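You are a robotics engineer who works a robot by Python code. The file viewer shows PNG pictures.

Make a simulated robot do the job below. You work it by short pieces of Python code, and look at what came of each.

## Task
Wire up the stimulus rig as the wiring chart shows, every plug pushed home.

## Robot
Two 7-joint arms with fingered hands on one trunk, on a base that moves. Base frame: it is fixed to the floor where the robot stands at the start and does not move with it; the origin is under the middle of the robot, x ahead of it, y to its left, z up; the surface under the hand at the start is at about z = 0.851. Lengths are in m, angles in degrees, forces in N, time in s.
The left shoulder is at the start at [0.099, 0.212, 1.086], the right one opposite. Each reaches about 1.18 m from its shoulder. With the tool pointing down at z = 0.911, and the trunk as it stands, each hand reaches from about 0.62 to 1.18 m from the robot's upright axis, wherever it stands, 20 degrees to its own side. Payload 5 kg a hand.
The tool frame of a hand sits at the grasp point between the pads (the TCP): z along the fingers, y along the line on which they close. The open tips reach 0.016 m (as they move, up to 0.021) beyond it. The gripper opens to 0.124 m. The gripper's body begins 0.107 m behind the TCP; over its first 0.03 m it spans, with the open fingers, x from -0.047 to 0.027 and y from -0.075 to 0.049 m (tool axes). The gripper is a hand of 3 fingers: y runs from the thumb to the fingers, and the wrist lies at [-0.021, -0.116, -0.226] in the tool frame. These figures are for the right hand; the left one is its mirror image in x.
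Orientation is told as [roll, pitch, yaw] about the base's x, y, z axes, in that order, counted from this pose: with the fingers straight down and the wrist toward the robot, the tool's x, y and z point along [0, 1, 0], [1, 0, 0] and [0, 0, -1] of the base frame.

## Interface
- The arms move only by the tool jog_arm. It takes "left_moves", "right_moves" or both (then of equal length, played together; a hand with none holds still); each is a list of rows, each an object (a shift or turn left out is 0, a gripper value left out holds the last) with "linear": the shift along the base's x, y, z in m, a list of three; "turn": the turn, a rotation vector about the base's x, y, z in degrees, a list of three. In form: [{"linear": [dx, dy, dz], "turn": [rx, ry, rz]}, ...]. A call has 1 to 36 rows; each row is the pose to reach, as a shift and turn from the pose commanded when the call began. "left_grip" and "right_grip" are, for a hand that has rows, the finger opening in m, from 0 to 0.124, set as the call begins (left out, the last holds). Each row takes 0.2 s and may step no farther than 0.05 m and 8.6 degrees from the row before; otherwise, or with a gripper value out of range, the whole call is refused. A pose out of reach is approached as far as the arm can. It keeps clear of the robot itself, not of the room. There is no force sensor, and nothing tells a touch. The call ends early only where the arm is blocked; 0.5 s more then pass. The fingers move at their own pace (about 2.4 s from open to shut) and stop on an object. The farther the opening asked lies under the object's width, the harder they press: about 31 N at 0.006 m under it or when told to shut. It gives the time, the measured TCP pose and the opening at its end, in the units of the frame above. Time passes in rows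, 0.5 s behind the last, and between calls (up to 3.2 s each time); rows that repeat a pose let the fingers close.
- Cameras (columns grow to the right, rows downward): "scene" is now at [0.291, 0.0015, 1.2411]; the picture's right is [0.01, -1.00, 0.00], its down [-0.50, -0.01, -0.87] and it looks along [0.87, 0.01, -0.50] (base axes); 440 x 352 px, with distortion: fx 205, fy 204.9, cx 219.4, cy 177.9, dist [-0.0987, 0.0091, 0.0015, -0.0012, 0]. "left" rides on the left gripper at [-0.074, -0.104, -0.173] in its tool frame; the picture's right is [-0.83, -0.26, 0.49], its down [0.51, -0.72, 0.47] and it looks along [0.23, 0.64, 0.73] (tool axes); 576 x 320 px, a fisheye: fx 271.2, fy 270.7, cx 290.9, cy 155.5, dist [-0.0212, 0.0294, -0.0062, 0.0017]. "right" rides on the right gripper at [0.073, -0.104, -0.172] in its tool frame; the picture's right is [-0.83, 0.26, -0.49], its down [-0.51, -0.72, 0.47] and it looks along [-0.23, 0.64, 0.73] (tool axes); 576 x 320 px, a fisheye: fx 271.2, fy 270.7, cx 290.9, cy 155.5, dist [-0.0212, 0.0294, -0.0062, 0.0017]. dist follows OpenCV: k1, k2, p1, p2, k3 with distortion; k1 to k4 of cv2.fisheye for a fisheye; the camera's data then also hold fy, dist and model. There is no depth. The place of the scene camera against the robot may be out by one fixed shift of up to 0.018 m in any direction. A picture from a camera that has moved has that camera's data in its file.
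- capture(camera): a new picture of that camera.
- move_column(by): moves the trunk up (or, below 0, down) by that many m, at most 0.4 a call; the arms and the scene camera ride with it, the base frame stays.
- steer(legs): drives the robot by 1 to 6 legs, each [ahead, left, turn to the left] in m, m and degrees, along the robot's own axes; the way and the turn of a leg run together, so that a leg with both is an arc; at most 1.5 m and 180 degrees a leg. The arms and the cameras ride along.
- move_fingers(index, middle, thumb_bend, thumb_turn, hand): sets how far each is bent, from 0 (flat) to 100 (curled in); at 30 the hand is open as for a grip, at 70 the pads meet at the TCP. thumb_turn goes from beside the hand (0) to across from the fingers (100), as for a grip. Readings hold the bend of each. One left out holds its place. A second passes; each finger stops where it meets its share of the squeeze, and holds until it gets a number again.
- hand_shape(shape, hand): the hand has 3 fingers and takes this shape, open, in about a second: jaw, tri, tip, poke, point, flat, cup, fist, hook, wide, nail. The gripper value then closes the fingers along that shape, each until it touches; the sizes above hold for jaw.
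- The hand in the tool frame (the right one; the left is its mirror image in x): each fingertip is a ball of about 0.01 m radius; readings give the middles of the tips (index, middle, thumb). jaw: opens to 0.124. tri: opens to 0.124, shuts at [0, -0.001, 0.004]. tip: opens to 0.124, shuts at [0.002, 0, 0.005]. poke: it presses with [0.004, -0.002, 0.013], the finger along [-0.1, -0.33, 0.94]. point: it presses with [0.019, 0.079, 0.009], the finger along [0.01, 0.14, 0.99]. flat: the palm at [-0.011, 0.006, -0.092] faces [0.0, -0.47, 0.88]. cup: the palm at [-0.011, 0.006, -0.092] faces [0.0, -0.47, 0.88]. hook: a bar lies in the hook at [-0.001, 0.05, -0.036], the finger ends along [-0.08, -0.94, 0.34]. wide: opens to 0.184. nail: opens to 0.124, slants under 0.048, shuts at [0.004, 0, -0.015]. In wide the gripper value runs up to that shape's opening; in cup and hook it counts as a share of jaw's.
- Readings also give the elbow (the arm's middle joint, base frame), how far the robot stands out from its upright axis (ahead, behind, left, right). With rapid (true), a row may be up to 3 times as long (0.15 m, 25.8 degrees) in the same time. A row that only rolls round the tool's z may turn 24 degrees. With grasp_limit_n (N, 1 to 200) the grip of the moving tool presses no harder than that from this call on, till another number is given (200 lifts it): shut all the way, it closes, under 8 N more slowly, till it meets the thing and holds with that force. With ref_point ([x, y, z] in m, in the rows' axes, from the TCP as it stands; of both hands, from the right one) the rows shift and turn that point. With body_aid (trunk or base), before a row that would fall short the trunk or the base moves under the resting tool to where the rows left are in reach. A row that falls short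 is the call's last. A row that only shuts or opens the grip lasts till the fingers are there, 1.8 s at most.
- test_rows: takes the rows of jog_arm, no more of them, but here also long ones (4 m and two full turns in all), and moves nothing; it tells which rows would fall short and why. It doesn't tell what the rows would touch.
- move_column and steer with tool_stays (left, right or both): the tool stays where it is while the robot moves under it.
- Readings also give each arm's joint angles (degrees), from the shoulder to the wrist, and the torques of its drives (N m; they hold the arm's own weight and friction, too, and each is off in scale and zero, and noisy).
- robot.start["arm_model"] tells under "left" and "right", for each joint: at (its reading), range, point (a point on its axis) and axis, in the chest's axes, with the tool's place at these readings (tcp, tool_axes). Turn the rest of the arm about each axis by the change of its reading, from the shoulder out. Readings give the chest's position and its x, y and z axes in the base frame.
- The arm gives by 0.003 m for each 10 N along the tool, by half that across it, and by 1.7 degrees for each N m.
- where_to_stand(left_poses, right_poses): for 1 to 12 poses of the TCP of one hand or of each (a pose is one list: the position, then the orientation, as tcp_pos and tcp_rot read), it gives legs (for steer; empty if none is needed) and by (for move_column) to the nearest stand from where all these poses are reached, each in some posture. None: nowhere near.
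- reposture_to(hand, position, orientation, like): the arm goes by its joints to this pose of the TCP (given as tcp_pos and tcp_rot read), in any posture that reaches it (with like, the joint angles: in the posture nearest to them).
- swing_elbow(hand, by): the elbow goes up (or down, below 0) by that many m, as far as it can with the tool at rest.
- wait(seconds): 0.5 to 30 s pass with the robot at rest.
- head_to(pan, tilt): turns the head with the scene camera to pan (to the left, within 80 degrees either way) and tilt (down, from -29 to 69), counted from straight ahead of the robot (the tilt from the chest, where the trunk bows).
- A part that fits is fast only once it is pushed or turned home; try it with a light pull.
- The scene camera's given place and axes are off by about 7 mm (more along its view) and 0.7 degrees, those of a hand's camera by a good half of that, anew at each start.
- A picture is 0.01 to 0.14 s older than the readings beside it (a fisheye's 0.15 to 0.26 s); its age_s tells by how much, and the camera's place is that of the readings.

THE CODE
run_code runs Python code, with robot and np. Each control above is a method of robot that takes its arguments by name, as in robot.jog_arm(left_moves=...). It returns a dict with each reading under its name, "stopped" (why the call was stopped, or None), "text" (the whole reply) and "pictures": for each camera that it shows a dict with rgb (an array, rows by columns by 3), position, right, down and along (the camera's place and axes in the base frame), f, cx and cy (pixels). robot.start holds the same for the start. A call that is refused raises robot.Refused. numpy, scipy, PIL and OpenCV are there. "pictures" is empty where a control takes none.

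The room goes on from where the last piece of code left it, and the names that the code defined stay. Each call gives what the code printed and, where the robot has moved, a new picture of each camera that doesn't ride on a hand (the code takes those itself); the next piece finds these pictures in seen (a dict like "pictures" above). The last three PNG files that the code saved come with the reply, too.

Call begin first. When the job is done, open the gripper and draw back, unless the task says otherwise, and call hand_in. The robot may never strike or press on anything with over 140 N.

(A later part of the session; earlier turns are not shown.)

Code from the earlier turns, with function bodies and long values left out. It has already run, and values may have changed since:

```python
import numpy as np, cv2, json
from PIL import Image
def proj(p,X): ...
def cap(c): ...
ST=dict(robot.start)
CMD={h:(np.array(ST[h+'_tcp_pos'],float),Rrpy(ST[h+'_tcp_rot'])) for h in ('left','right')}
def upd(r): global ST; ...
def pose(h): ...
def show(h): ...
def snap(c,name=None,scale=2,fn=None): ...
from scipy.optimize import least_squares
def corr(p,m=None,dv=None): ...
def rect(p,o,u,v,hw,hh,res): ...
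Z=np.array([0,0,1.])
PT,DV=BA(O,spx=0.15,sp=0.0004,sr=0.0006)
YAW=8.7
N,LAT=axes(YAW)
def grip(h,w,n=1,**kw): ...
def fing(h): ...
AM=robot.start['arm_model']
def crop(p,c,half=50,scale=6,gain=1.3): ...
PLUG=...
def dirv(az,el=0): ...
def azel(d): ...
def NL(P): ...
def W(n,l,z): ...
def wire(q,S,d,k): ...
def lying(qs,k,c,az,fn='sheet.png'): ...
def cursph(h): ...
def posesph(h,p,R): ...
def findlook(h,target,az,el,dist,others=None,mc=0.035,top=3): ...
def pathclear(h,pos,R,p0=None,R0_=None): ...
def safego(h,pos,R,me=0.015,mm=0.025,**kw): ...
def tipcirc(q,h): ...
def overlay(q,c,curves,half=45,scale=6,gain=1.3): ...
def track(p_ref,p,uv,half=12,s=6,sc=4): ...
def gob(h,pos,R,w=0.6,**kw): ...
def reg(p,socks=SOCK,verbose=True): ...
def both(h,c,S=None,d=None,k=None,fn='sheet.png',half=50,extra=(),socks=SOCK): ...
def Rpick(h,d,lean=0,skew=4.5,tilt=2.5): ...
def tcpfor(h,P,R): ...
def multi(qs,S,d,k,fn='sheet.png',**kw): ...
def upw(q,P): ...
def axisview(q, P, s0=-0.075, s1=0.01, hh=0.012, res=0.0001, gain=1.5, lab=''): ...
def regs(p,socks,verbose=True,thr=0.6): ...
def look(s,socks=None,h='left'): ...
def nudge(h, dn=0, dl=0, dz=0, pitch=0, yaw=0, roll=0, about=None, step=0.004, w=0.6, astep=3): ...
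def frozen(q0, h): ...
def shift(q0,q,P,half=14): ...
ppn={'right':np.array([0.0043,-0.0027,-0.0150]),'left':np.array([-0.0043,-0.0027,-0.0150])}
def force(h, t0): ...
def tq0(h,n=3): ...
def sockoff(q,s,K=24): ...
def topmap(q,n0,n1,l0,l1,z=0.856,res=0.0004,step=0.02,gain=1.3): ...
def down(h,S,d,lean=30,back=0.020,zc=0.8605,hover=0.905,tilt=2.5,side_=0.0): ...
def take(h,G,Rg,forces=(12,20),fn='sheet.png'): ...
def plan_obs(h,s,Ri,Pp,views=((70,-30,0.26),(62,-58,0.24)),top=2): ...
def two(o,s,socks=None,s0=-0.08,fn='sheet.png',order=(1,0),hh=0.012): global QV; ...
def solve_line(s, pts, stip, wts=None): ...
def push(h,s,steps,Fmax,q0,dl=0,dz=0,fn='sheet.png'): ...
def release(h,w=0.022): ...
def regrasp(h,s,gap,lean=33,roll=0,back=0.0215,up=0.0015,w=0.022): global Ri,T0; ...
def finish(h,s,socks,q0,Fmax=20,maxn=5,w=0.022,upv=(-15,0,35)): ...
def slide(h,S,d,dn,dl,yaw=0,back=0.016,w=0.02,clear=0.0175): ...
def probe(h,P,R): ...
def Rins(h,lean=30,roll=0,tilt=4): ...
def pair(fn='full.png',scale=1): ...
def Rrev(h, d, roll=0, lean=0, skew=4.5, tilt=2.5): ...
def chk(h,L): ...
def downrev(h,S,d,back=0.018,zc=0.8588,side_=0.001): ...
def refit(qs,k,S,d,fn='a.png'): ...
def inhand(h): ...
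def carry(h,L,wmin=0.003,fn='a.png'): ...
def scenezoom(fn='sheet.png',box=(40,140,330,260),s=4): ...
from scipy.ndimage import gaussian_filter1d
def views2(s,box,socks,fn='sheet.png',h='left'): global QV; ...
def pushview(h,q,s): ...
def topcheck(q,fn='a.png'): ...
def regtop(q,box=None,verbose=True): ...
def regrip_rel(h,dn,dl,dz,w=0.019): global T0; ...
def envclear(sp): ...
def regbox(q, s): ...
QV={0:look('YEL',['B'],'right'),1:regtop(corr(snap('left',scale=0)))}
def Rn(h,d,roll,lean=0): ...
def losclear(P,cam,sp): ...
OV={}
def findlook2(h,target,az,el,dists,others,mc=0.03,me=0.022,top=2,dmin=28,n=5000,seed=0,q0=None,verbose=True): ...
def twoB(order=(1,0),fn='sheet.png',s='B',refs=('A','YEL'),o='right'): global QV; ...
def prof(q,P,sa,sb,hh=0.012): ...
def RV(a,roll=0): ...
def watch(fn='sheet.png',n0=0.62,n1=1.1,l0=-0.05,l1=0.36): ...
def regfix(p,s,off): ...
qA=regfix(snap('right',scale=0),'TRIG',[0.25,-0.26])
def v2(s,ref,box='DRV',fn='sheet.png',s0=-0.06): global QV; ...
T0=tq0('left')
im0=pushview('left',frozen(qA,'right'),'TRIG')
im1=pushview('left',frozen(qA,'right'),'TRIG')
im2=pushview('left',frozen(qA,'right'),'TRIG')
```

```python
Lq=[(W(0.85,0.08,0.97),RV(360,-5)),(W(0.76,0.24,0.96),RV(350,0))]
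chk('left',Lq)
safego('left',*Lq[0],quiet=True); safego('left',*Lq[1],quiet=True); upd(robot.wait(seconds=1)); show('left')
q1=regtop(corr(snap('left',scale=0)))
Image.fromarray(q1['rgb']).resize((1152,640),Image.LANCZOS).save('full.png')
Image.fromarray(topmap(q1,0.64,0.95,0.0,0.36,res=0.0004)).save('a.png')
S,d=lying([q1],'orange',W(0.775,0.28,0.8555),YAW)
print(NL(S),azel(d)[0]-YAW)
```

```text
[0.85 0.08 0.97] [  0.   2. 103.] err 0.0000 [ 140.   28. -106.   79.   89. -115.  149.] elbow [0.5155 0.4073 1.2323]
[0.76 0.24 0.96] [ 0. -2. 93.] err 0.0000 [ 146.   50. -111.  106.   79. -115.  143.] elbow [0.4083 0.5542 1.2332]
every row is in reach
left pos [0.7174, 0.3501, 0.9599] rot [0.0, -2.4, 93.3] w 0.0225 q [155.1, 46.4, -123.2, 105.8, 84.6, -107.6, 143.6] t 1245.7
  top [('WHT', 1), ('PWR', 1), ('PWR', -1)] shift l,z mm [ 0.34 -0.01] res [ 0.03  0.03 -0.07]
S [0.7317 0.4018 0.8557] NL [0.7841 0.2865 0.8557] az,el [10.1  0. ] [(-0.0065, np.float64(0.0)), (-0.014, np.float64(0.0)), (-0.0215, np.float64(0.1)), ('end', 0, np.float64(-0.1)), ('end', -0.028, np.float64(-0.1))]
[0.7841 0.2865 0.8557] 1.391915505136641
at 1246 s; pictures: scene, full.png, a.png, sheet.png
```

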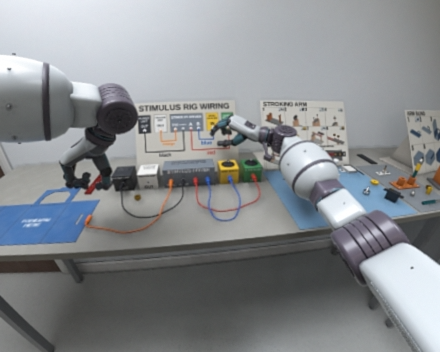

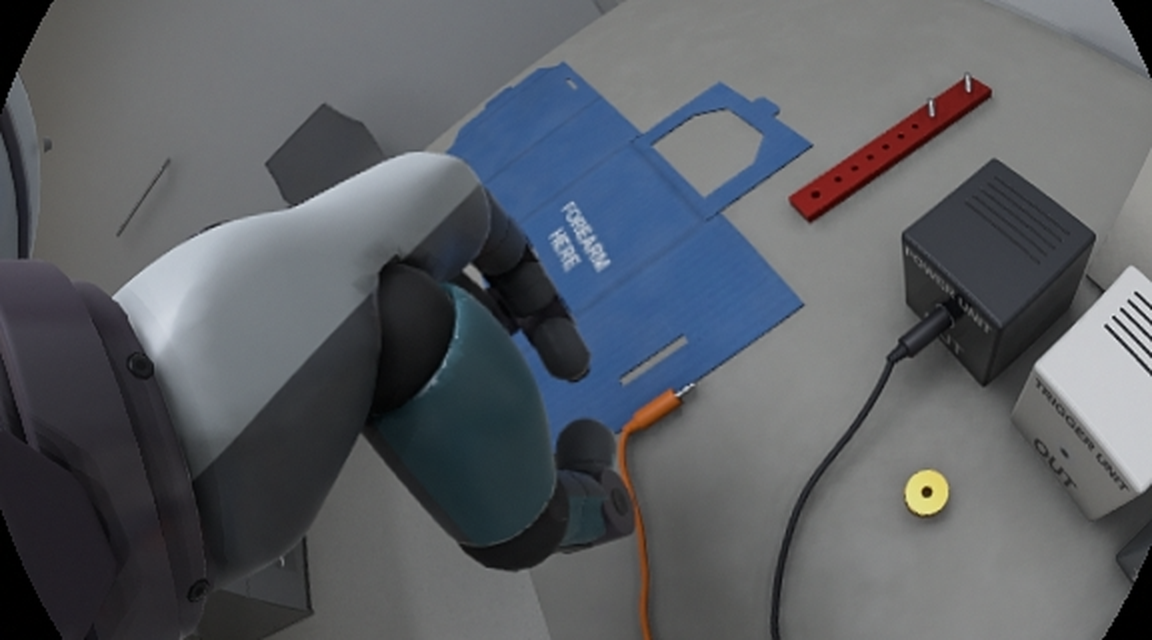

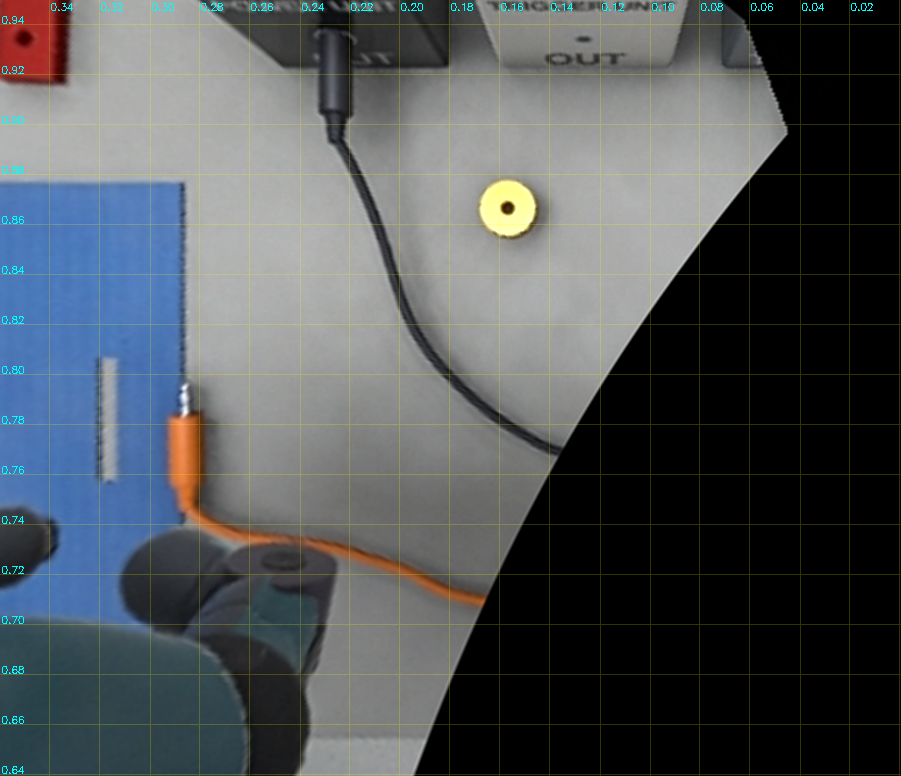

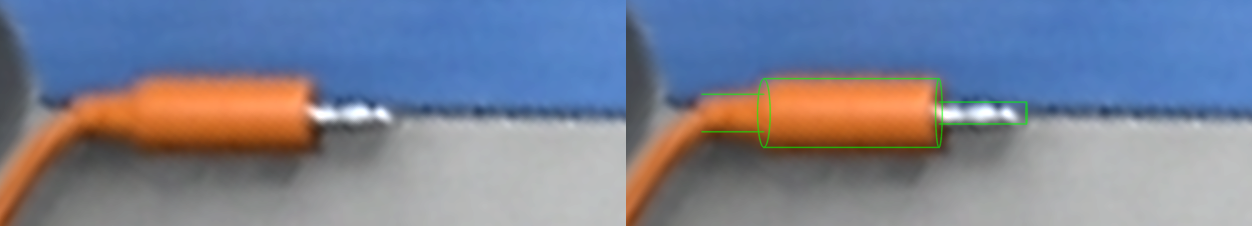

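```python
print(AM['left']['range'])
def slide2(h,S,d,dn,dl,yaw=0,back=0.016,w=0.02,clear=0.0175,zl=0.8688):
    if ST[h+'_shape']!='tip': upd(robot.hand_shape(shape='tip',hand=h))
    release(h,w)
    Rg=Rpick(h,d,0,skew=3,tilt=3); G=S-back*d
    tg=G-Rg[:,1]*clear-Rg@np.array([0,-0.0105-w/2,0.004])
    for z in (0.90,0.874):
        tg[2]=z; gob(h,tg,Rg,step=0.02 if z>0.89 else 0.006)
    t0=tq0(h,1); tg[2]=zl; gob(h,tg,Rg,step=0.003); F=force(h,t0); print(F)
    if F[2]<-1.2: nudge(h,0,0,1.0); print(force(h,t0))
    grip(h,0.007,3,grasp_limit_n=4); upd(robot.wait(seconds=1)); fing(h)
    nudge(h,0,dl*0.4,0,step=0.004); print(force(h,t0))
    nudge(h,dn,dl*0.6,-0.7,yaw=yaw,step=0.005); fing(h); print(force(h,t0))
    upd(robot.wait(seconds=2))
    release(h,0.026)
    nudge(h,0,0,35,step=0.008)
slide2('left',S-0.028*d,-d,-4,-45,yaw=0,back=0.014,clear=0.02)
upd(robot.hand_shape(shape='nail',hand='left')); release('left',0.021)
safego('left',W(0.75,0.235,0.935),RV(360),quiet=True); upd(robot.wait(seconds=1))
q1=regtop(corr(snap('left',scale=0)))
Image.fromarray(topmap(q1,0.64,0.95,0.0,0.36,res=0.0004)).save('a.png')
S,d=lying([q1],'orange',W(0.77,0.245,0.8555),YAW)
print(NL(S),azel(d)[0]-YAW)
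```

```text
[[-66.0, 170.0], [-23.0, 147.0], [-147.0, 147.0], [2.0, 144.0], [-164.0, 164.0], [-115.0, 115.0], [-172.0, 172.0]]
left tip w 0.021 bend [63.0, 93.0, 64.0, 100.0] tips [[-0.0018, 0.0197, 0.0048], [0.0124, -0.0045, -0.0564], [-0.0003, -0.0208, 0.0036]]
left NL [0.7722 0.2865 0.8995] err mm [ 2.1  0.4 -0.5] deg [-0.1 -0.  -0.3] tq [34.36, -8.53, 14.91, -5.55, -0.57, -1.14, 0.07]
left NL [0.7719 0.2871 0.8733] err mm [ 1.7  1.  -0.7] deg [-0.1 -0.  -0.3] tq [34.39, -6.77, 14.89, -5.14, -0.55, -1.2, 0.05]
left NL [0.7718 0.2863 0.8674] err mm [ 1.7  0.1 -1.4] deg [-0.2 -0.  -0.2] tq [34.12, -6.76, 14.56, -5.18, -0.53, -1.14, 0.09]
[ 0.   0.2 -0.2]
left tip w 0.0091 bend [69.0, 98.0, 68.0, 100.0] tips [[-0.0035, 0.0116, 0.0048], [0.0119, -0.0035, -0.0669], [0.0001, -0.013, 0.0035]]
left NL [0.7732 0.2699 0.8683] err NL mm [ 3.1  1.5 -0.5] tq [34.49, -6.08, 14.73, -4.85, -0.54, -1.07, 0.08] w 0.0054
[ 0.1 -0.  -0.2]
left NL [0.7679 0.242  0.8687] err NL mm [1.9 0.6 0.6] tq [35.66, -5.01, 14.71, -5.23, -0.46, -1.21, 0.07] w 0.0073
left tip w 0.0073 bend [67.0, 93.0, 68.0, 100.0] tips [[-0.0031, 0.0133, 0.0051], [0.0128, -0.0042, -0.0569], [0.0003, -0.015, 0.0044]]
[-0.4  0.3  0.4]
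left tip w 0.0281 bend [61.0, 93.0, 61.0, 100.0] tips [[-0.0013, 0.023, 0.0048], [0.0128, -0.0042, -0.0569], [0.0001, -0.0232, 0.0026]]
left NL [0.7669 0.2403 0.9032] err NL mm [ 0.8 -1.2  0.1] tq [34.73, -6.89, 14.71, -5.61, -0.51, -1.15, 0.1] w 0.0281
left nail w 0.0222 bend [72.0, 93.0, 50.0, 100.0] tips [[-0.0052, 0.0202, -0.015], [0.0128, -0.0042, -0.0569], [-0.003, -0.0224, -0.0176]]
  top [('PWR', 1)] shift l,z mm [1.54 0.1 ] res [-0.]
S [0.7311 0.3537 0.8557] NL [0.7762 0.239  0.8557] az,el [-13.1   0. ] [(-0.0065, np.float64(-0.1)), (-0.014, np.float64(0.0)), (-0.0215, np.float64(0.1)), ('end', 0, np.float64(-1.0)), ('end', -0.028, np.float64(-1.1))]
[0.7762 0.239  0.8557] -21.812279604032305
at 1276 s; pictures: scene, a.png, sheet.png
```

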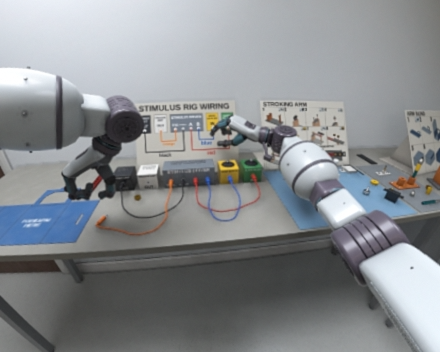

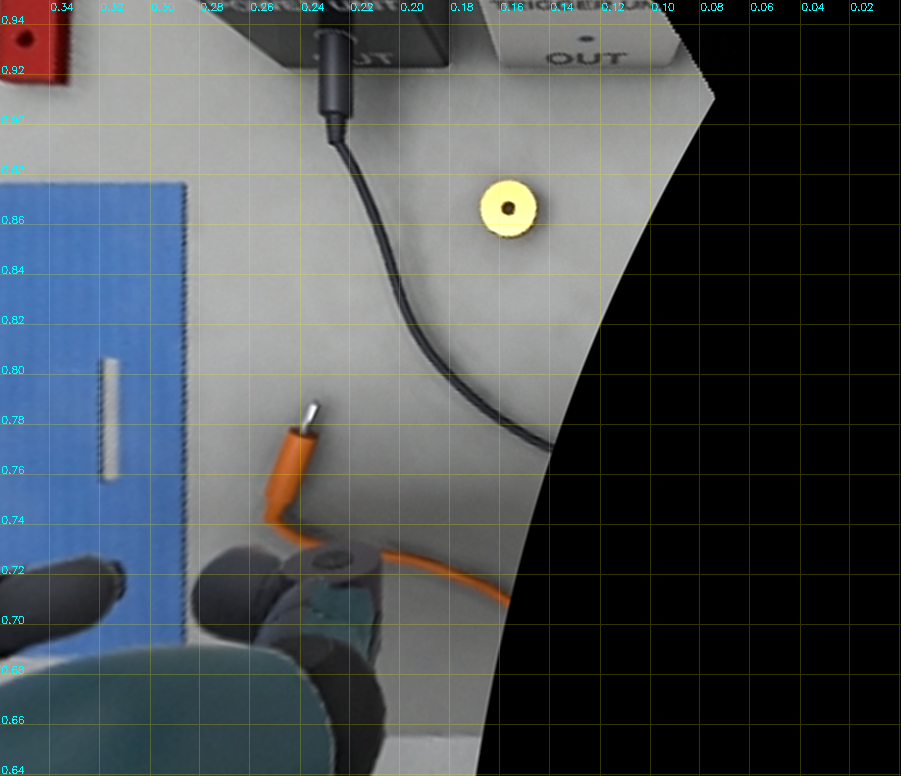

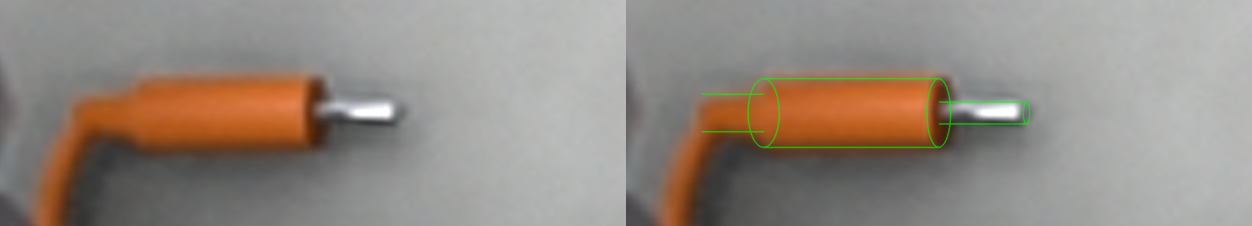

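```python
dh=dirv(YAW-17); Rg=Rrev('left',dh); G=S-0.0165*d+0.001*Rg[:,1]
gob('left',tcpfor('left',np.r_[G[:2],0.89],Rg),Rg,step=0.012); upd(robot.wait(seconds=0.6))
q2=corr(snap('left',scale=0))
S2,d2=refit([q2],'orange',S,d); print(NL(S2),azel(d2)[0]-YAW)
Image.fromarray(topmap(q2,0.68,0.82,0.16,0.32,res=0.0002,z=0.854)).save('sheet.png')
qr=corr(snap('right',scale=0)); Image.fromarray(np.ascontiguousarray(crop(qr,S,40,10,1.4))).save('full.png')
```

```text
left NL [0.7588 0.2496 0.875 ] err mm [ 1.2 -0.5 -0.1] deg [-0.1 -0.1  0.2] tq [32.99, -7.42, 14.88, -4.95, -0.66, -1.07, 0.09]
S [0.7281 0.3502 0.8557] NL [0.7727 0.236  0.8557] az,el [-25.2  -0. ] [(-0.0065, np.float64(0.1)), (-0.014, np.float64(1.0)), (-0.0215, np.float64(-0.9)), ('end', 0, np.float64(1.4)), ('end', -0.028, np.float64(2.5))]
[0.7727 0.236  0.8557] -33.86531661013434
at 1279 s; pictures: scene, a.png, sheet.png, full.png
```

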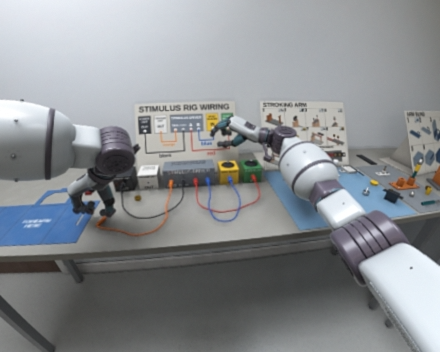

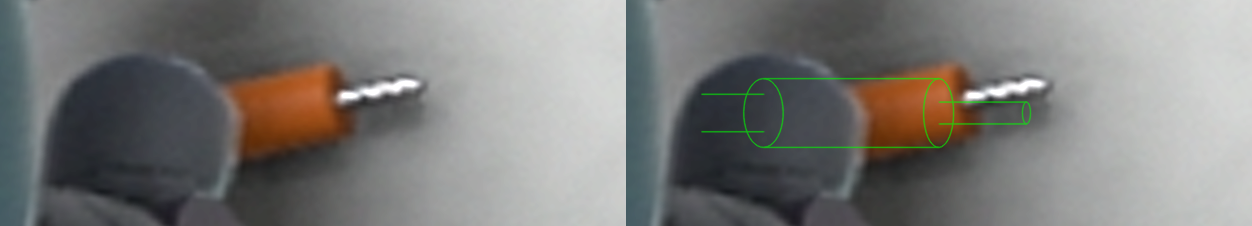

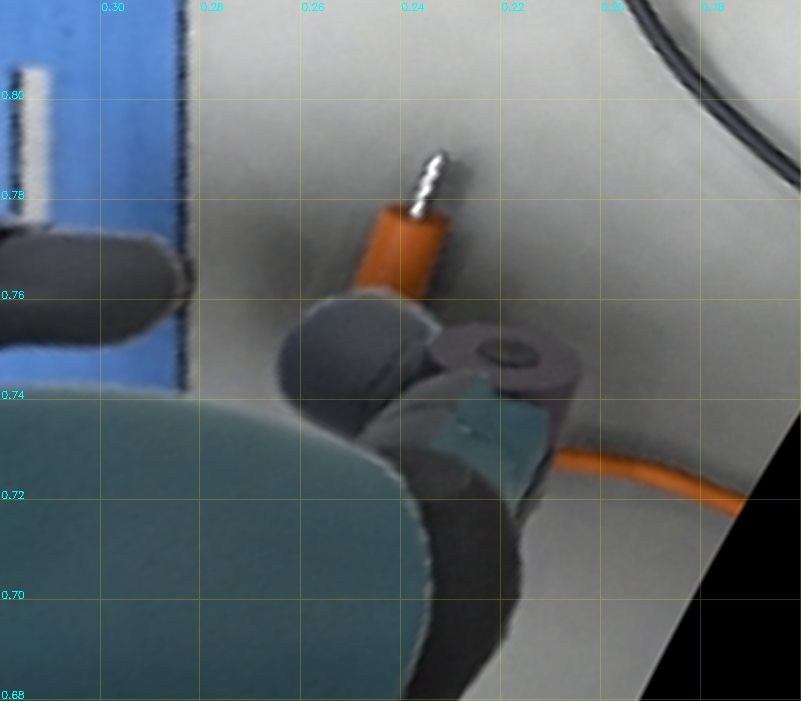

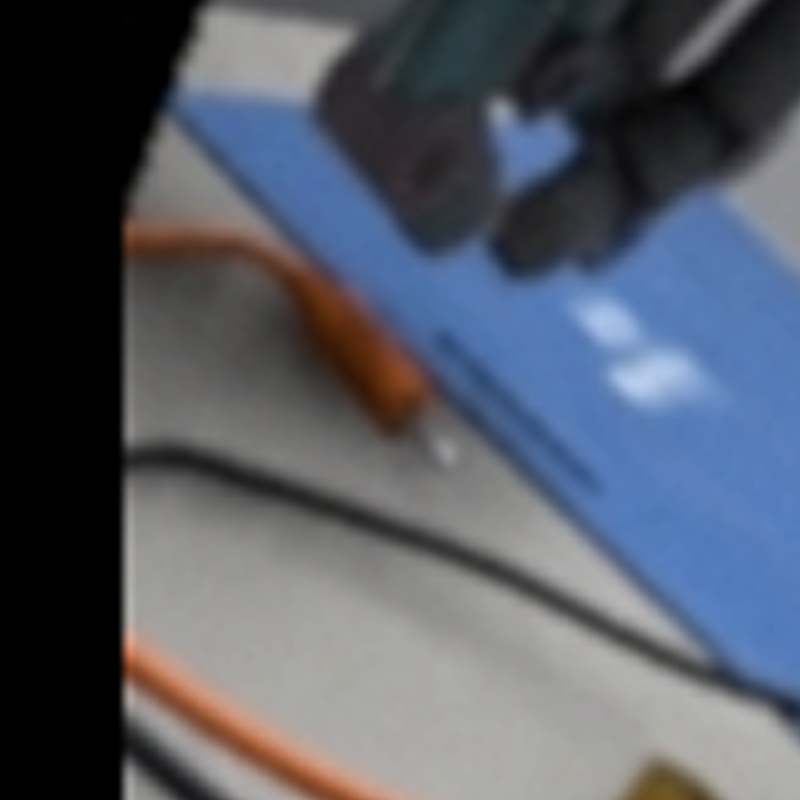

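```python
G=S-0.0165*d+0.0003*Rg[:,1]
gob('left',tcpfor('left',np.r_[G[:2],0.869],Rg),Rg,step=0.006); t0=tq0('left',1)
for z in (0.863,0.860,0.858):
    gob('left',tcpfor('left',np.r_[G[:2],z],Rg),Rg,step=0.004); F=force('left',t0); print('   F',F)
    if F[2]<-2: break
q=corr(snap('left',scale=0))
Image.fromarray(overlay(q,S-0.018*d,[(tipcirc(q,'left'),(255,255,0)),(wire(q,S,d,'orange'),(0,255,0))],50,7)).save('sheet.png')
qr=corr(snap('right',scale=0)); Image.fromarray(np.ascontiguousarray(crop(qr,S,40,10,1.6))).save('full.png')
p,R=pose('left'); print('pinch',NL(p+R@ppn['left']),'G',NL(G))
```

```text
left NL [0.7592 0.2491 0.8539] err mm [ 1.8 -0.2 -0.2] deg [ 0.1 -0.   0.2] tq [33.47, -6.05, 14.87, -4.6, -0.61, -1.09, 0.06]
left NL [0.7594 0.2487 0.8469] err mm [ 2.  -0.6 -1.2] deg [-0.   0.   0.1] tq [33.62, -6.66, 14.55, -4.44, -0.65, -1.05, 0.08]
   F [ 0. -0.  0.]
left NL [0.7604 0.2495 0.8442] err mm [ 2.9  0.3 -0.9] deg [-0.   0.   0.1] tq [32.39, -5.5, 13.89, -4.46, -0.52, -1.05, 0.03]
   F [-0.1  0.7 -1.8]
left NL [0.7602 0.2486 0.8451] err mm [ 2.9 -0.6  2. ] deg [-0.1  0.   0.1] tq [30.69, -6.11, 13.23, -4.27, -0.39, -0.33, 0.02]
   F [ 1.3 -0.7 -5.3]
pinch [0.7637 0.2444 0.86  ] G [0.761  0.2454 0.8557]
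at 1285 s; pictures: scene, sheet.png, full.png
```

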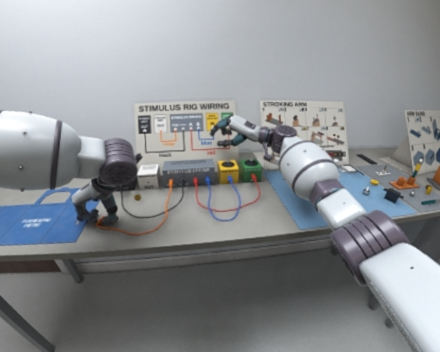

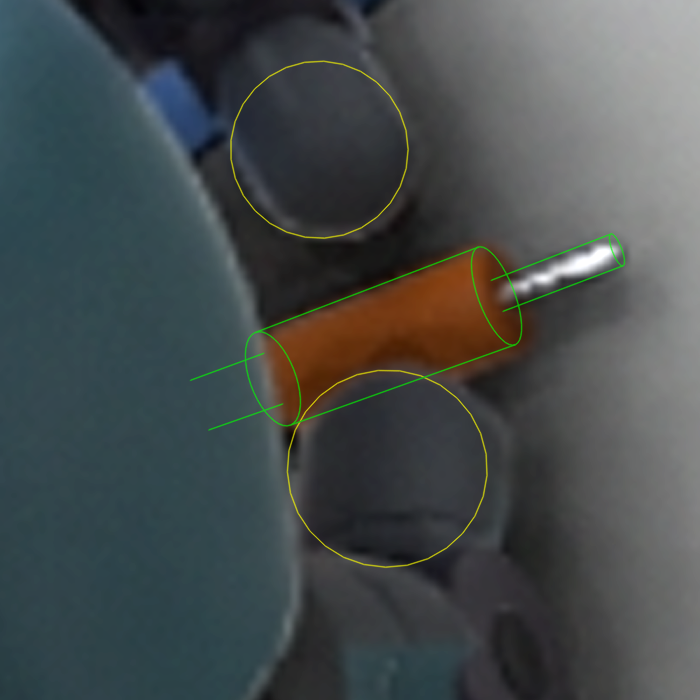

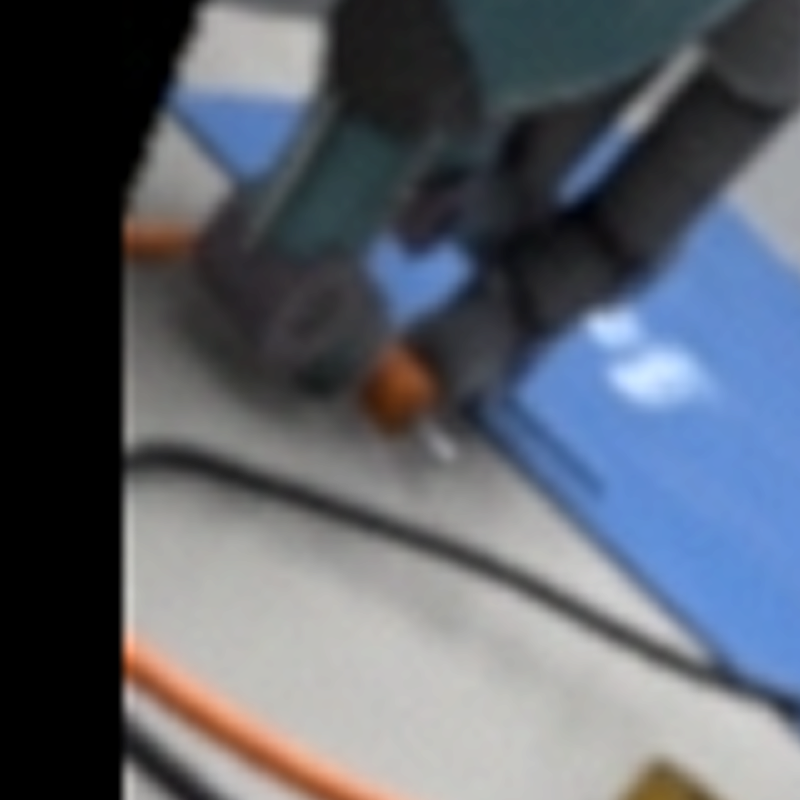

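```python
gob('left',tcpfor('left',np.r_[G[:2],0.8588],Rg),Rg,step=0.004); print(force('left',t0))
take('left',G,Rg,forces=(9,))
```

```text
left NL [0.761  0.2482 0.8451] err mm [ 3.7 -0.8  1.2] deg [-0.2 -0.1  0.2] tq [30.47, -7.21, 13.46, -4.3, -0.39, -0.53, 0.02]
[ 0.8 -0.5 -4.3]
left nail w 0.0065 bend [75.0, 100.0, 50.0, 100.0] tips [[-0.0057, 0.0116, -0.0153], [0.0135, -0.0051, -0.0693], [-0.0027, -0.0157, -0.0165]]
left NL [0.7595 0.2493 0.8541] err mm [ 2.1 -0.  -0. ] deg [-0.   0.   0.1] tq [32.89, -7.13, 14.64, -4.7, -0.67, -1.05, 0.1]
left nail w 0.006 bend [75.0, 100.0, 50.0, 100.0] tips [[-0.0057, 0.0116, -0.0153], [0.0135, -0.0051, -0.0693], [-0.0027, -0.0157, -0.0165]]
left nail w 0.0041 bend [75.0, 100.0, 50.0, 100.0] tips [[-0.006, 0.0108, -0.0134], [0.0124, -0.0028, -0.0706], [-0.0027, -0.0157, -0.0165]]
left NL [0.7614 0.2497 0.8708] err mm [ 3.9  0.7 -0.3] deg [-0.   0.   0.1] tq [32.77, -7.65, 14.73, -4.87, -0.7, -1.02, 0.09]
left nail w 0.0041 bend [75.0, 100.0, 50.0, 100.0] tips [[-0.006, 0.0108, -0.0134], [0.0124, -0.0028, -0.0706], [-0.0027, -0.0157, -0.0165]]
at 1294 s; pictures: scene, sheet.png
```

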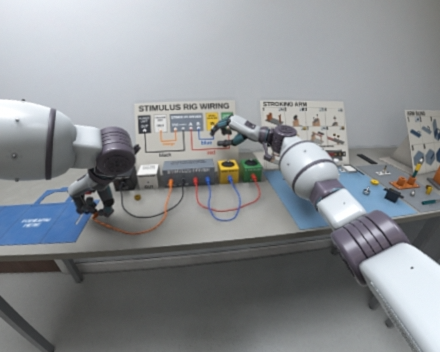

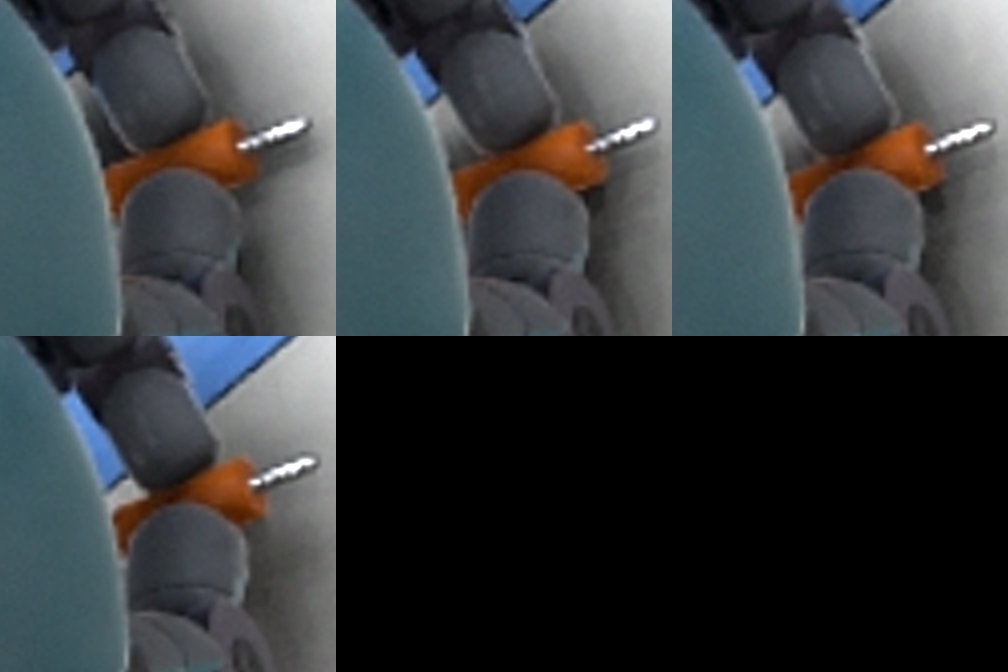

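```python
safego('right',W(0.99,-0.20,1.02),CMD['right'][1],quiet=True)
Ri=RV(365,0); Pp=PT['WHT']-N*0.048
Lc=[(W(0.775,0.21,0.915),RV(350)),(W(0.81,0.135,0.915),RV(360)),(Pp+Z*0.018,Ri)]
chk('left',[(tcpfor('left',P,R),R) for P,R in Lc])
carry('left',Lc,wmin=0.002)
oth=[cursph('left'),posesph('left',tcpfor('left',Pp+N*0.035,Ri),Ri),posesph('left',tcpfor('left',Pp,Ri),Ri)]
Ptip=PT['WHT']-N*0.01
for az,el in [(82,-18),(85,-18)]:
    print(az,el,'los',losclear(Ptip,Ptip-dirv(YAW+az,el)*0.3,oth[2])); OV[az,el]=findlook2('right',Ptip,YAW+az,el,[0.26,0.30,0.34,0.38,0.42],oth,dmin=40,top=3)
scenezoom('sheet.png',box=(40,120,300,270),s=5)
```

```text
[0.771  0.2137 0.9001] [ 0. -2. 93.] err 0.0000 [ 149.   43. -123.  104.   83. -105.  148.] elbow [0.4376 0.5185 1.256 ]
[0.8055 0.138  0.9001] [ -0.  -2. 103.] err 0.0000 [ 145.   32. -120.   91.   91. -108.  155.] elbow [0.495  0.4419 1.2494]
[0.8711 0.1284 0.8832] [  0.  -2. 108.] err 0.0001 [ 141.   26. -120.   76.   92. -107.  151.] elbow [0.525  0.3951 1.2254]
every row is in reach
left NL [0.772  0.2132 0.8989] err mm [ 1.1 -0.4 -1.2] deg [ 0.  -0.1 -0.2] tq [35.49, -5.48, 14.8, -5.6, -0.63, -1.1, 0.08]
   w 0.0046 [148.7, 43.4, -122.6, 104.1, 82.4, -104.8, 147.2]
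left NL [0.8084 0.1363 0.899 ] err mm [ 3.2 -1.2 -1.1] deg [ 0.1  0.  -0.2] tq [40.63, -1.73, 14.43, -6.28, -0.49, -1.22, 0.05]
   w 0.0046 [145.0, 32.1, -119.9, 90.9, 91.0, -107.8, 154.4]
left NL [0.8725 0.1291 0.8813] err mm [ 1.2  0.9 -1.9] deg [-0.1 -0.3 -0. ] tq [44.44, -0.33, 13.27, -6.69, -0.51, -1.16, 0.08]
   w 0.0045 [139.3, 26.2, -118.9, 75.0, 90.3, -107.3, 150.6]
82 -18 los 0.018606579700695357
   [-21. -56.  85.] [1.041 0.066 1.009] d 0.38 pix [ 78. 151.] clear 0.040 0.072 [100.  11. -35.  47. 122. -51. -87.]
   [-42. -64. 105.] [1.029 0.103 1.047] d 0.34 pix [ 44. 180.] clear 0.025 0.041 [  97.    6.  -28.   48.  127.  -53. -101.]
   [-26. -63.  89.] [1.04  0.062 1.036] d 0.38 pix [ 52. 175.] clear 0.032 0.077 [ 98.  10. -30.  48. 126. -51. -92.]
85 -18 los 0.02073684174901289
   [-21. -56.  85.] [1.06  0.067 1.009] d 0.38 pix [ 67. 142.] clear 0.024 0.086 [103.   8. -34.  40. 123. -54. -91.]
   [-26. -63.  89.] [1.059 0.063 1.036] d 0.38 pix [ 42. 165.] clear 0.037 0.089 [101.   7. -29.  40. 126. -54. -95.]
   [-14. -63.  78.] [1.063 0.062 1.023] d 0.38 pix [ 44. 174.] clear 0.029 0.093 [102.   7. -30.  39. 126. -53. -91.]
at 1302 s; pictures: scene, a.png, sheet.png
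```

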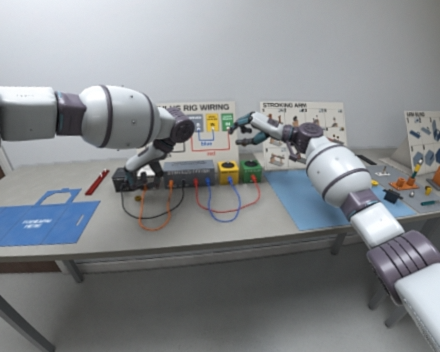

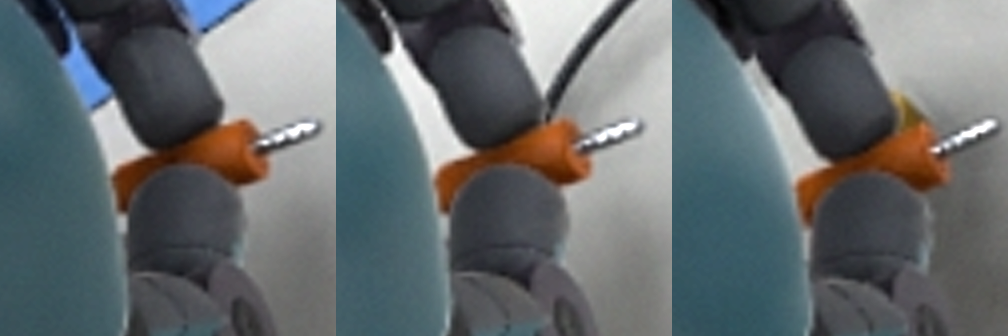

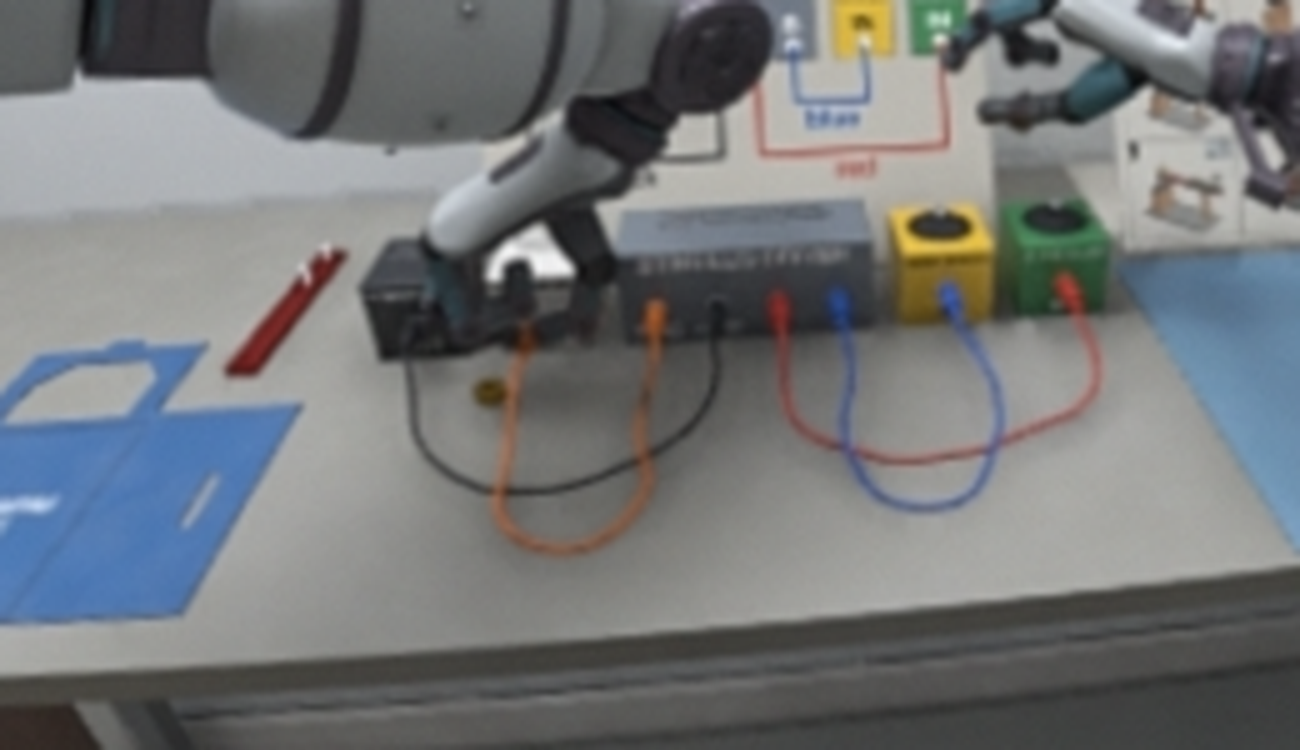

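```python
safego('right',*OV[82,-18][0],quiet=True); upd(robot.wait(seconds=1.5))
pr=snap('right',scale=0); qA=regs(pr,['WHT'],thr=0.55)
Image.fromarray(np.hstack([axisview(qA,PT[x],s0=-0.04,lab=x,gain=1.3) for x in ('WHT','TRIG','POWER')])).save('a.png')
gob('left',tcpfor('left',Pp+Z*0.006,Ri),Ri,step=0.004)
v2('WHT',['TRIG'],box='WHT')
Image.fromarray(np.ascontiguousarray(crop(QV[0],PT['WHT']-N*0.03,50,8,1.5))).save('full.png')
```

```text
WHT score 0.71 [-0.3  0.4]
left NL [0.8742 0.1272 0.8718] err mm [ 3.2 -0.7  0.6] deg [-0.1 -0.1 -0.1] tq [44.46, -0.6, 13.3, -7.01, -0.54, -1.15, 0.04]
  top [('DRV', 1), ('WHT', 1), ('WHT', -1), ('PWR', 1), ('PWR', -1)] shift l,z mm [ 0.73 -1.47] res [ 0.01 -0.09 -0.04 -0.02  0.14]
at 1307 s; pictures: scene, a.png, sheet.png, full.png
```

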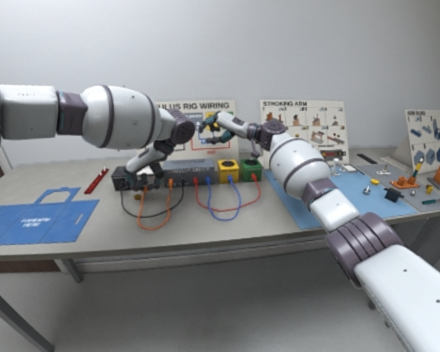

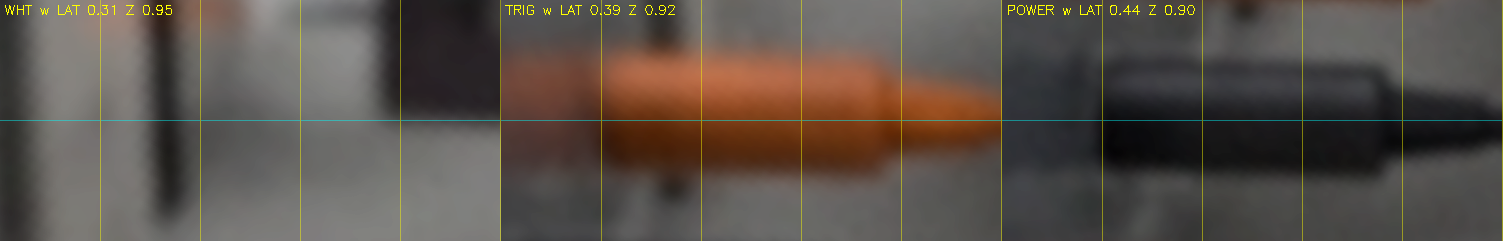

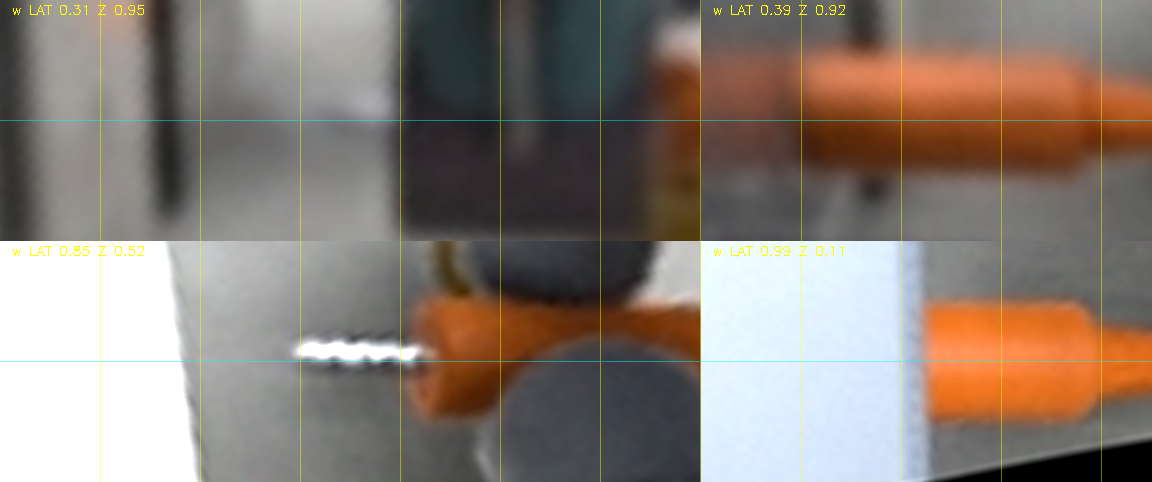

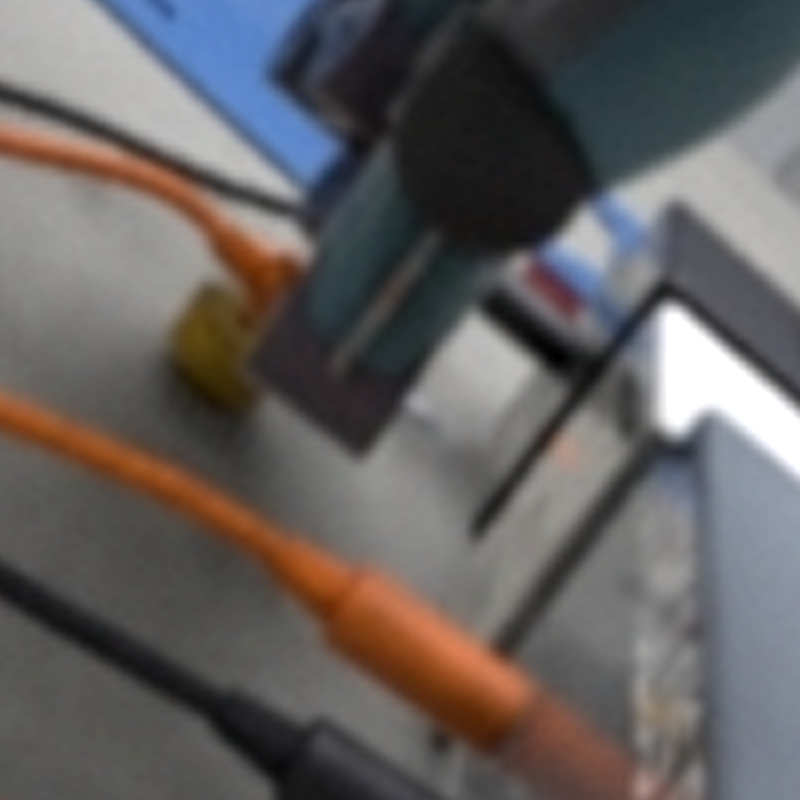

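```python
COL={'TRIG':'orange','POWER':'black','A':'red','B':'blue','YEL':'blue','GRN':'red','PWR':'black','WHT':'orange'}
def avgcap(c,n=6): return np.mean([cap(c)['rgb'].astype(float) for _ in range(n)],0).astype(np.uint8)
def prof(q,P,sa,sb,hh=0.012):
    w=upw(q,P); im,_=rect(q,P+N*(sa+sb)/2,-N,-w,(sb-sa)/2,hh,0.0001); return im.astype(float).mean(1)
def centre(q,s,sa=-0.02,sb=-0.006,k=None):
    k=k or COL[s]; p=prof(q,PT[s],sa,sb); R=int(PLUG[k]['R']*1e4)
    g=np.linalg.norm(gaussian_filter1d(np.log(p+8),3,axis=0,order=1),axis=1)
    best=max(((g[c-r]*g[c+r],c,r) for c in range(90,151) for r in range(R-5,R+7)))
    return (120-best[1])/10,best[2]/10
def regplugs(p,L,sag=-0.6,verbose=True):
    q=corr(p); obs=[]
    for s in L:
        c,r=centre(q,s); X=PT[s]-N*0.013; w=upw(q,PT[s]); obs.append((X+w*sag/1000,proj(q,X+w*c/1000),proj(q,X+w*0.001)-proj(q,X)))
        if verbose: print('  ',s,c,r)
    def f(x):
        qq=corr(p,None,x); return np.r_[[(proj(qq,X)-uv)@e/(e@e)/0.15 for X,uv,e in obs],x[:3]/0.0007,x[3:]/0.002]
    x=least_squares(f,np.zeros(6),x_scale=0.001).x
    if verbose: print('   res mm',np.round(f(x)[:-6]*0.15,2))
    return corr(p,None,x)
pr=snap('right',scale=0); a1=pr['rgb'].astype(float); pr['rgb']=avgcap('right'); print('frame diff',np.abs(a1-pr['rgb']).mean())
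qA=regplugs(pr,['TRIG','POWER','A','B'])
def enh(im,lo=None,hi=None):
    g=im.astype(float); return np.clip((g-lo)/(hi-lo)*255,0,255).astype(np.uint8)
def side(s='WHT',s0=-0.085):
    q=dict(qA); q['rgb']=avgcap('right',4); q2=dict(q); q2['rgb']=enh(q['rgb'],50,150)
    return np.vstack([axisview(q,PT[s],s0=s0,gain=1.6),axisview(q2,PT[s],s0=s0,gain=1.0)])
Image.fromarray(side()).save('sheet.png')
Image.fromarray(np.hstack([axisview(qA,PT[x],s0=-0.03,lab=x,gain=1.3) for x in ('TRIG','POWER','A','B')])).save('a.png')
```

```text
frame diff 7.235306351273148
   TRIG 0.4 5.7
   POWER -0.1 5.5
   A 0.3 6.8
   B -0.1 6.9
   res mm [-0.17  0.26 -0.21  0.1 ]
Traceback (most recent call last):
  File "code160", line 27, in <module>
    Image.fromarray(side()).save('sheet.png')
                    ~~~~^^
  File "code160", line 26, in side
    return np.vstack([axisview(q,PT[s],s0=s0,gain=1.6),axisview(q2,PT[s],s0=s0,gain=1.0)])
                      ~~~~~~~~^^^^^^^^^^^^^^^^^^^^^^^^
  File "code39", line 7, in axisview
    w=upw(q,P); c=P+N*(s0+s1)/2
  File "code39", line 3, in upw
    w=side(q,P,N)
TypeError: side() takes from 0 to 2 positional arguments but 3 were given
at 1307 s; pictures: none, as the robot has not moved
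```

```python
import linecache,re
sideimg=side
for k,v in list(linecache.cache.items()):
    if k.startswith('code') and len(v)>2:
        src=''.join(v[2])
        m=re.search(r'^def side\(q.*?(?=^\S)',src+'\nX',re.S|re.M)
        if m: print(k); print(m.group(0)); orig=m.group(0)
exec(orig,globals())
Image.fromarray(sideimg()).save('sheet.png')
Image.fromarray(np.hstack([axisview(qA,PT[x],s0=-0.03,lab=x,gain=1.3) for x in ('TRIG','POWER','A','B')])).save('a.png')
```

```text
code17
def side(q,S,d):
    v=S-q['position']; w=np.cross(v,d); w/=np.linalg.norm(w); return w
at 1307 s; pictures: sheet.png, a.png
```

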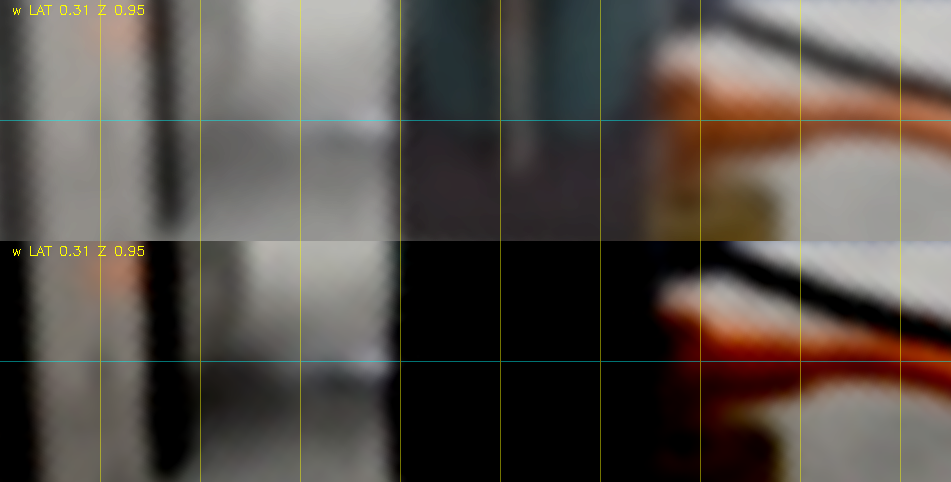

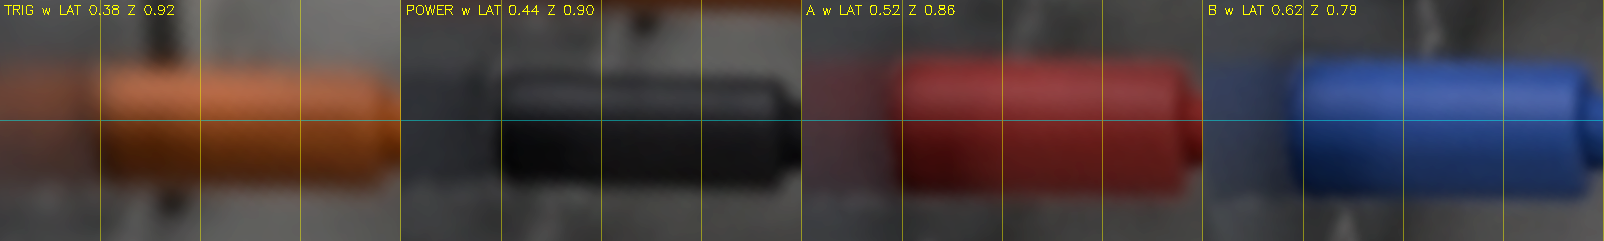

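```python
def v3(fn='sheet.png'):
    upd(robot.wait(seconds=0.6))
    pr=snap('right',scale=0); pr['rgb']=avgcap('right',5)
    global qA
    qA=regplugs(pr,['TRIG','POWER','A','B'],verbose=False)
    q2=dict(qA); q2['rgb']=enh(qA['rgb'],45,150)
    po=snap('left',scale=0); po['rgb']=avgcap('left',3); qo=regtop(corr(po),'WHT')
    print('own TRIG',centre(qo,'TRIG',-0.026,-0.018))
    Image.fromarray(np.vstack([axisview(qA,PT['WHT'],s0=-0.075,gain=1.6),axisview(q2,PT['WHT'],s0=-0.075,gain=1.0),axisview(qo,PT['WHT'],s0=-0.075,gain=1.7)])).save(fn)
nudge('left',9,-2.2,1.6,pitch=0.5,yaw=-2.4,about=PT['WHT']-N*0.0195,step=0.003)
v3()
```

```text
left NL [0.8831 0.127  0.8726] err NL mm [ 2.7 -0.6  0.1] tq [44.46, -0.33, 13.13, -7.11, -0.58, -1.14, 0.07] w 0.0037
  top [('DRV', 1), ('WHT', 1), ('WHT', -1), ('PWR', 1), ('PWR', -1)] shift l,z mm [ 0.11 -0.07] res [ 0.1  -0.16 -0.04  0.09  0.01]
own TRIG (0.1, 5.3)
at 1310 s; pictures: scene, sheet.png
```

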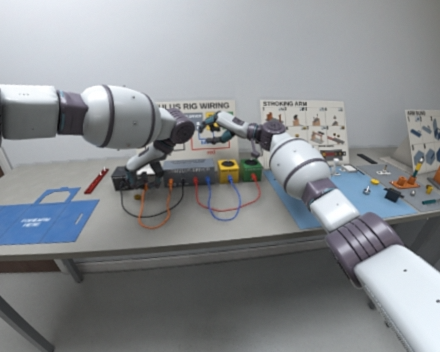

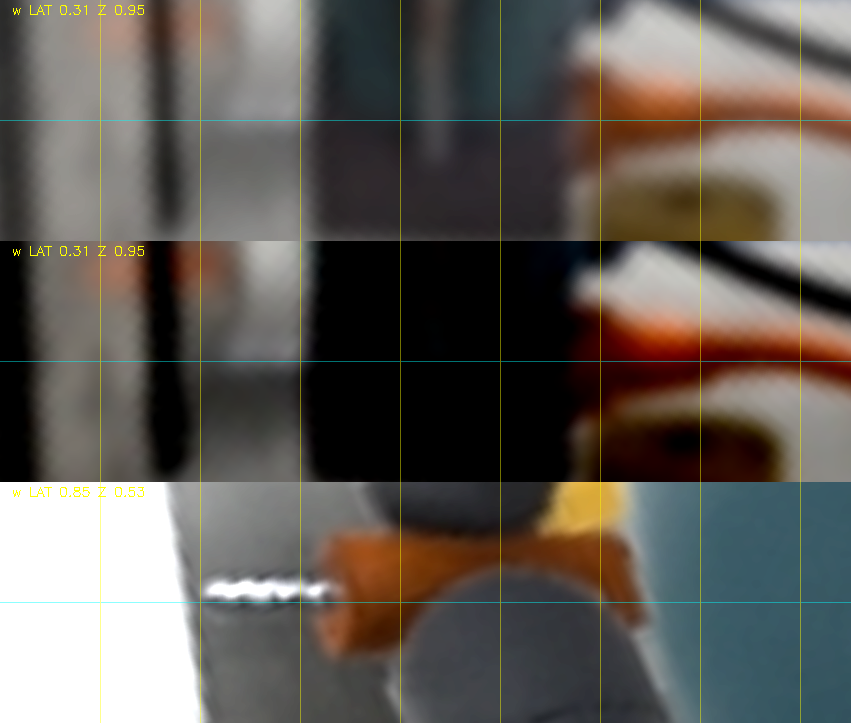

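```python
nudge('left',4.5,-1.2,0.5,step=0.002)
v3()
```

```text
left NL [0.8863 0.1253 0.871 ] err NL mm [ 1.5 -1.1 -2. ] tq [44.75, -0.27, 13.05, -7.08, -0.59, -1.13, 0.07] w 0.0037
  top [('DRV', 1), ('WHT', 1), ('WHT', -1), ('PWR', 1), ('PWR', -1)] shift l,z mm [0.71 0.11] res [ 0.03  0.02 -0.12 -0.1   0.16]
own TRIG (-0.3, 5.3)
at 1312 s; pictures: scene, sheet.png
```

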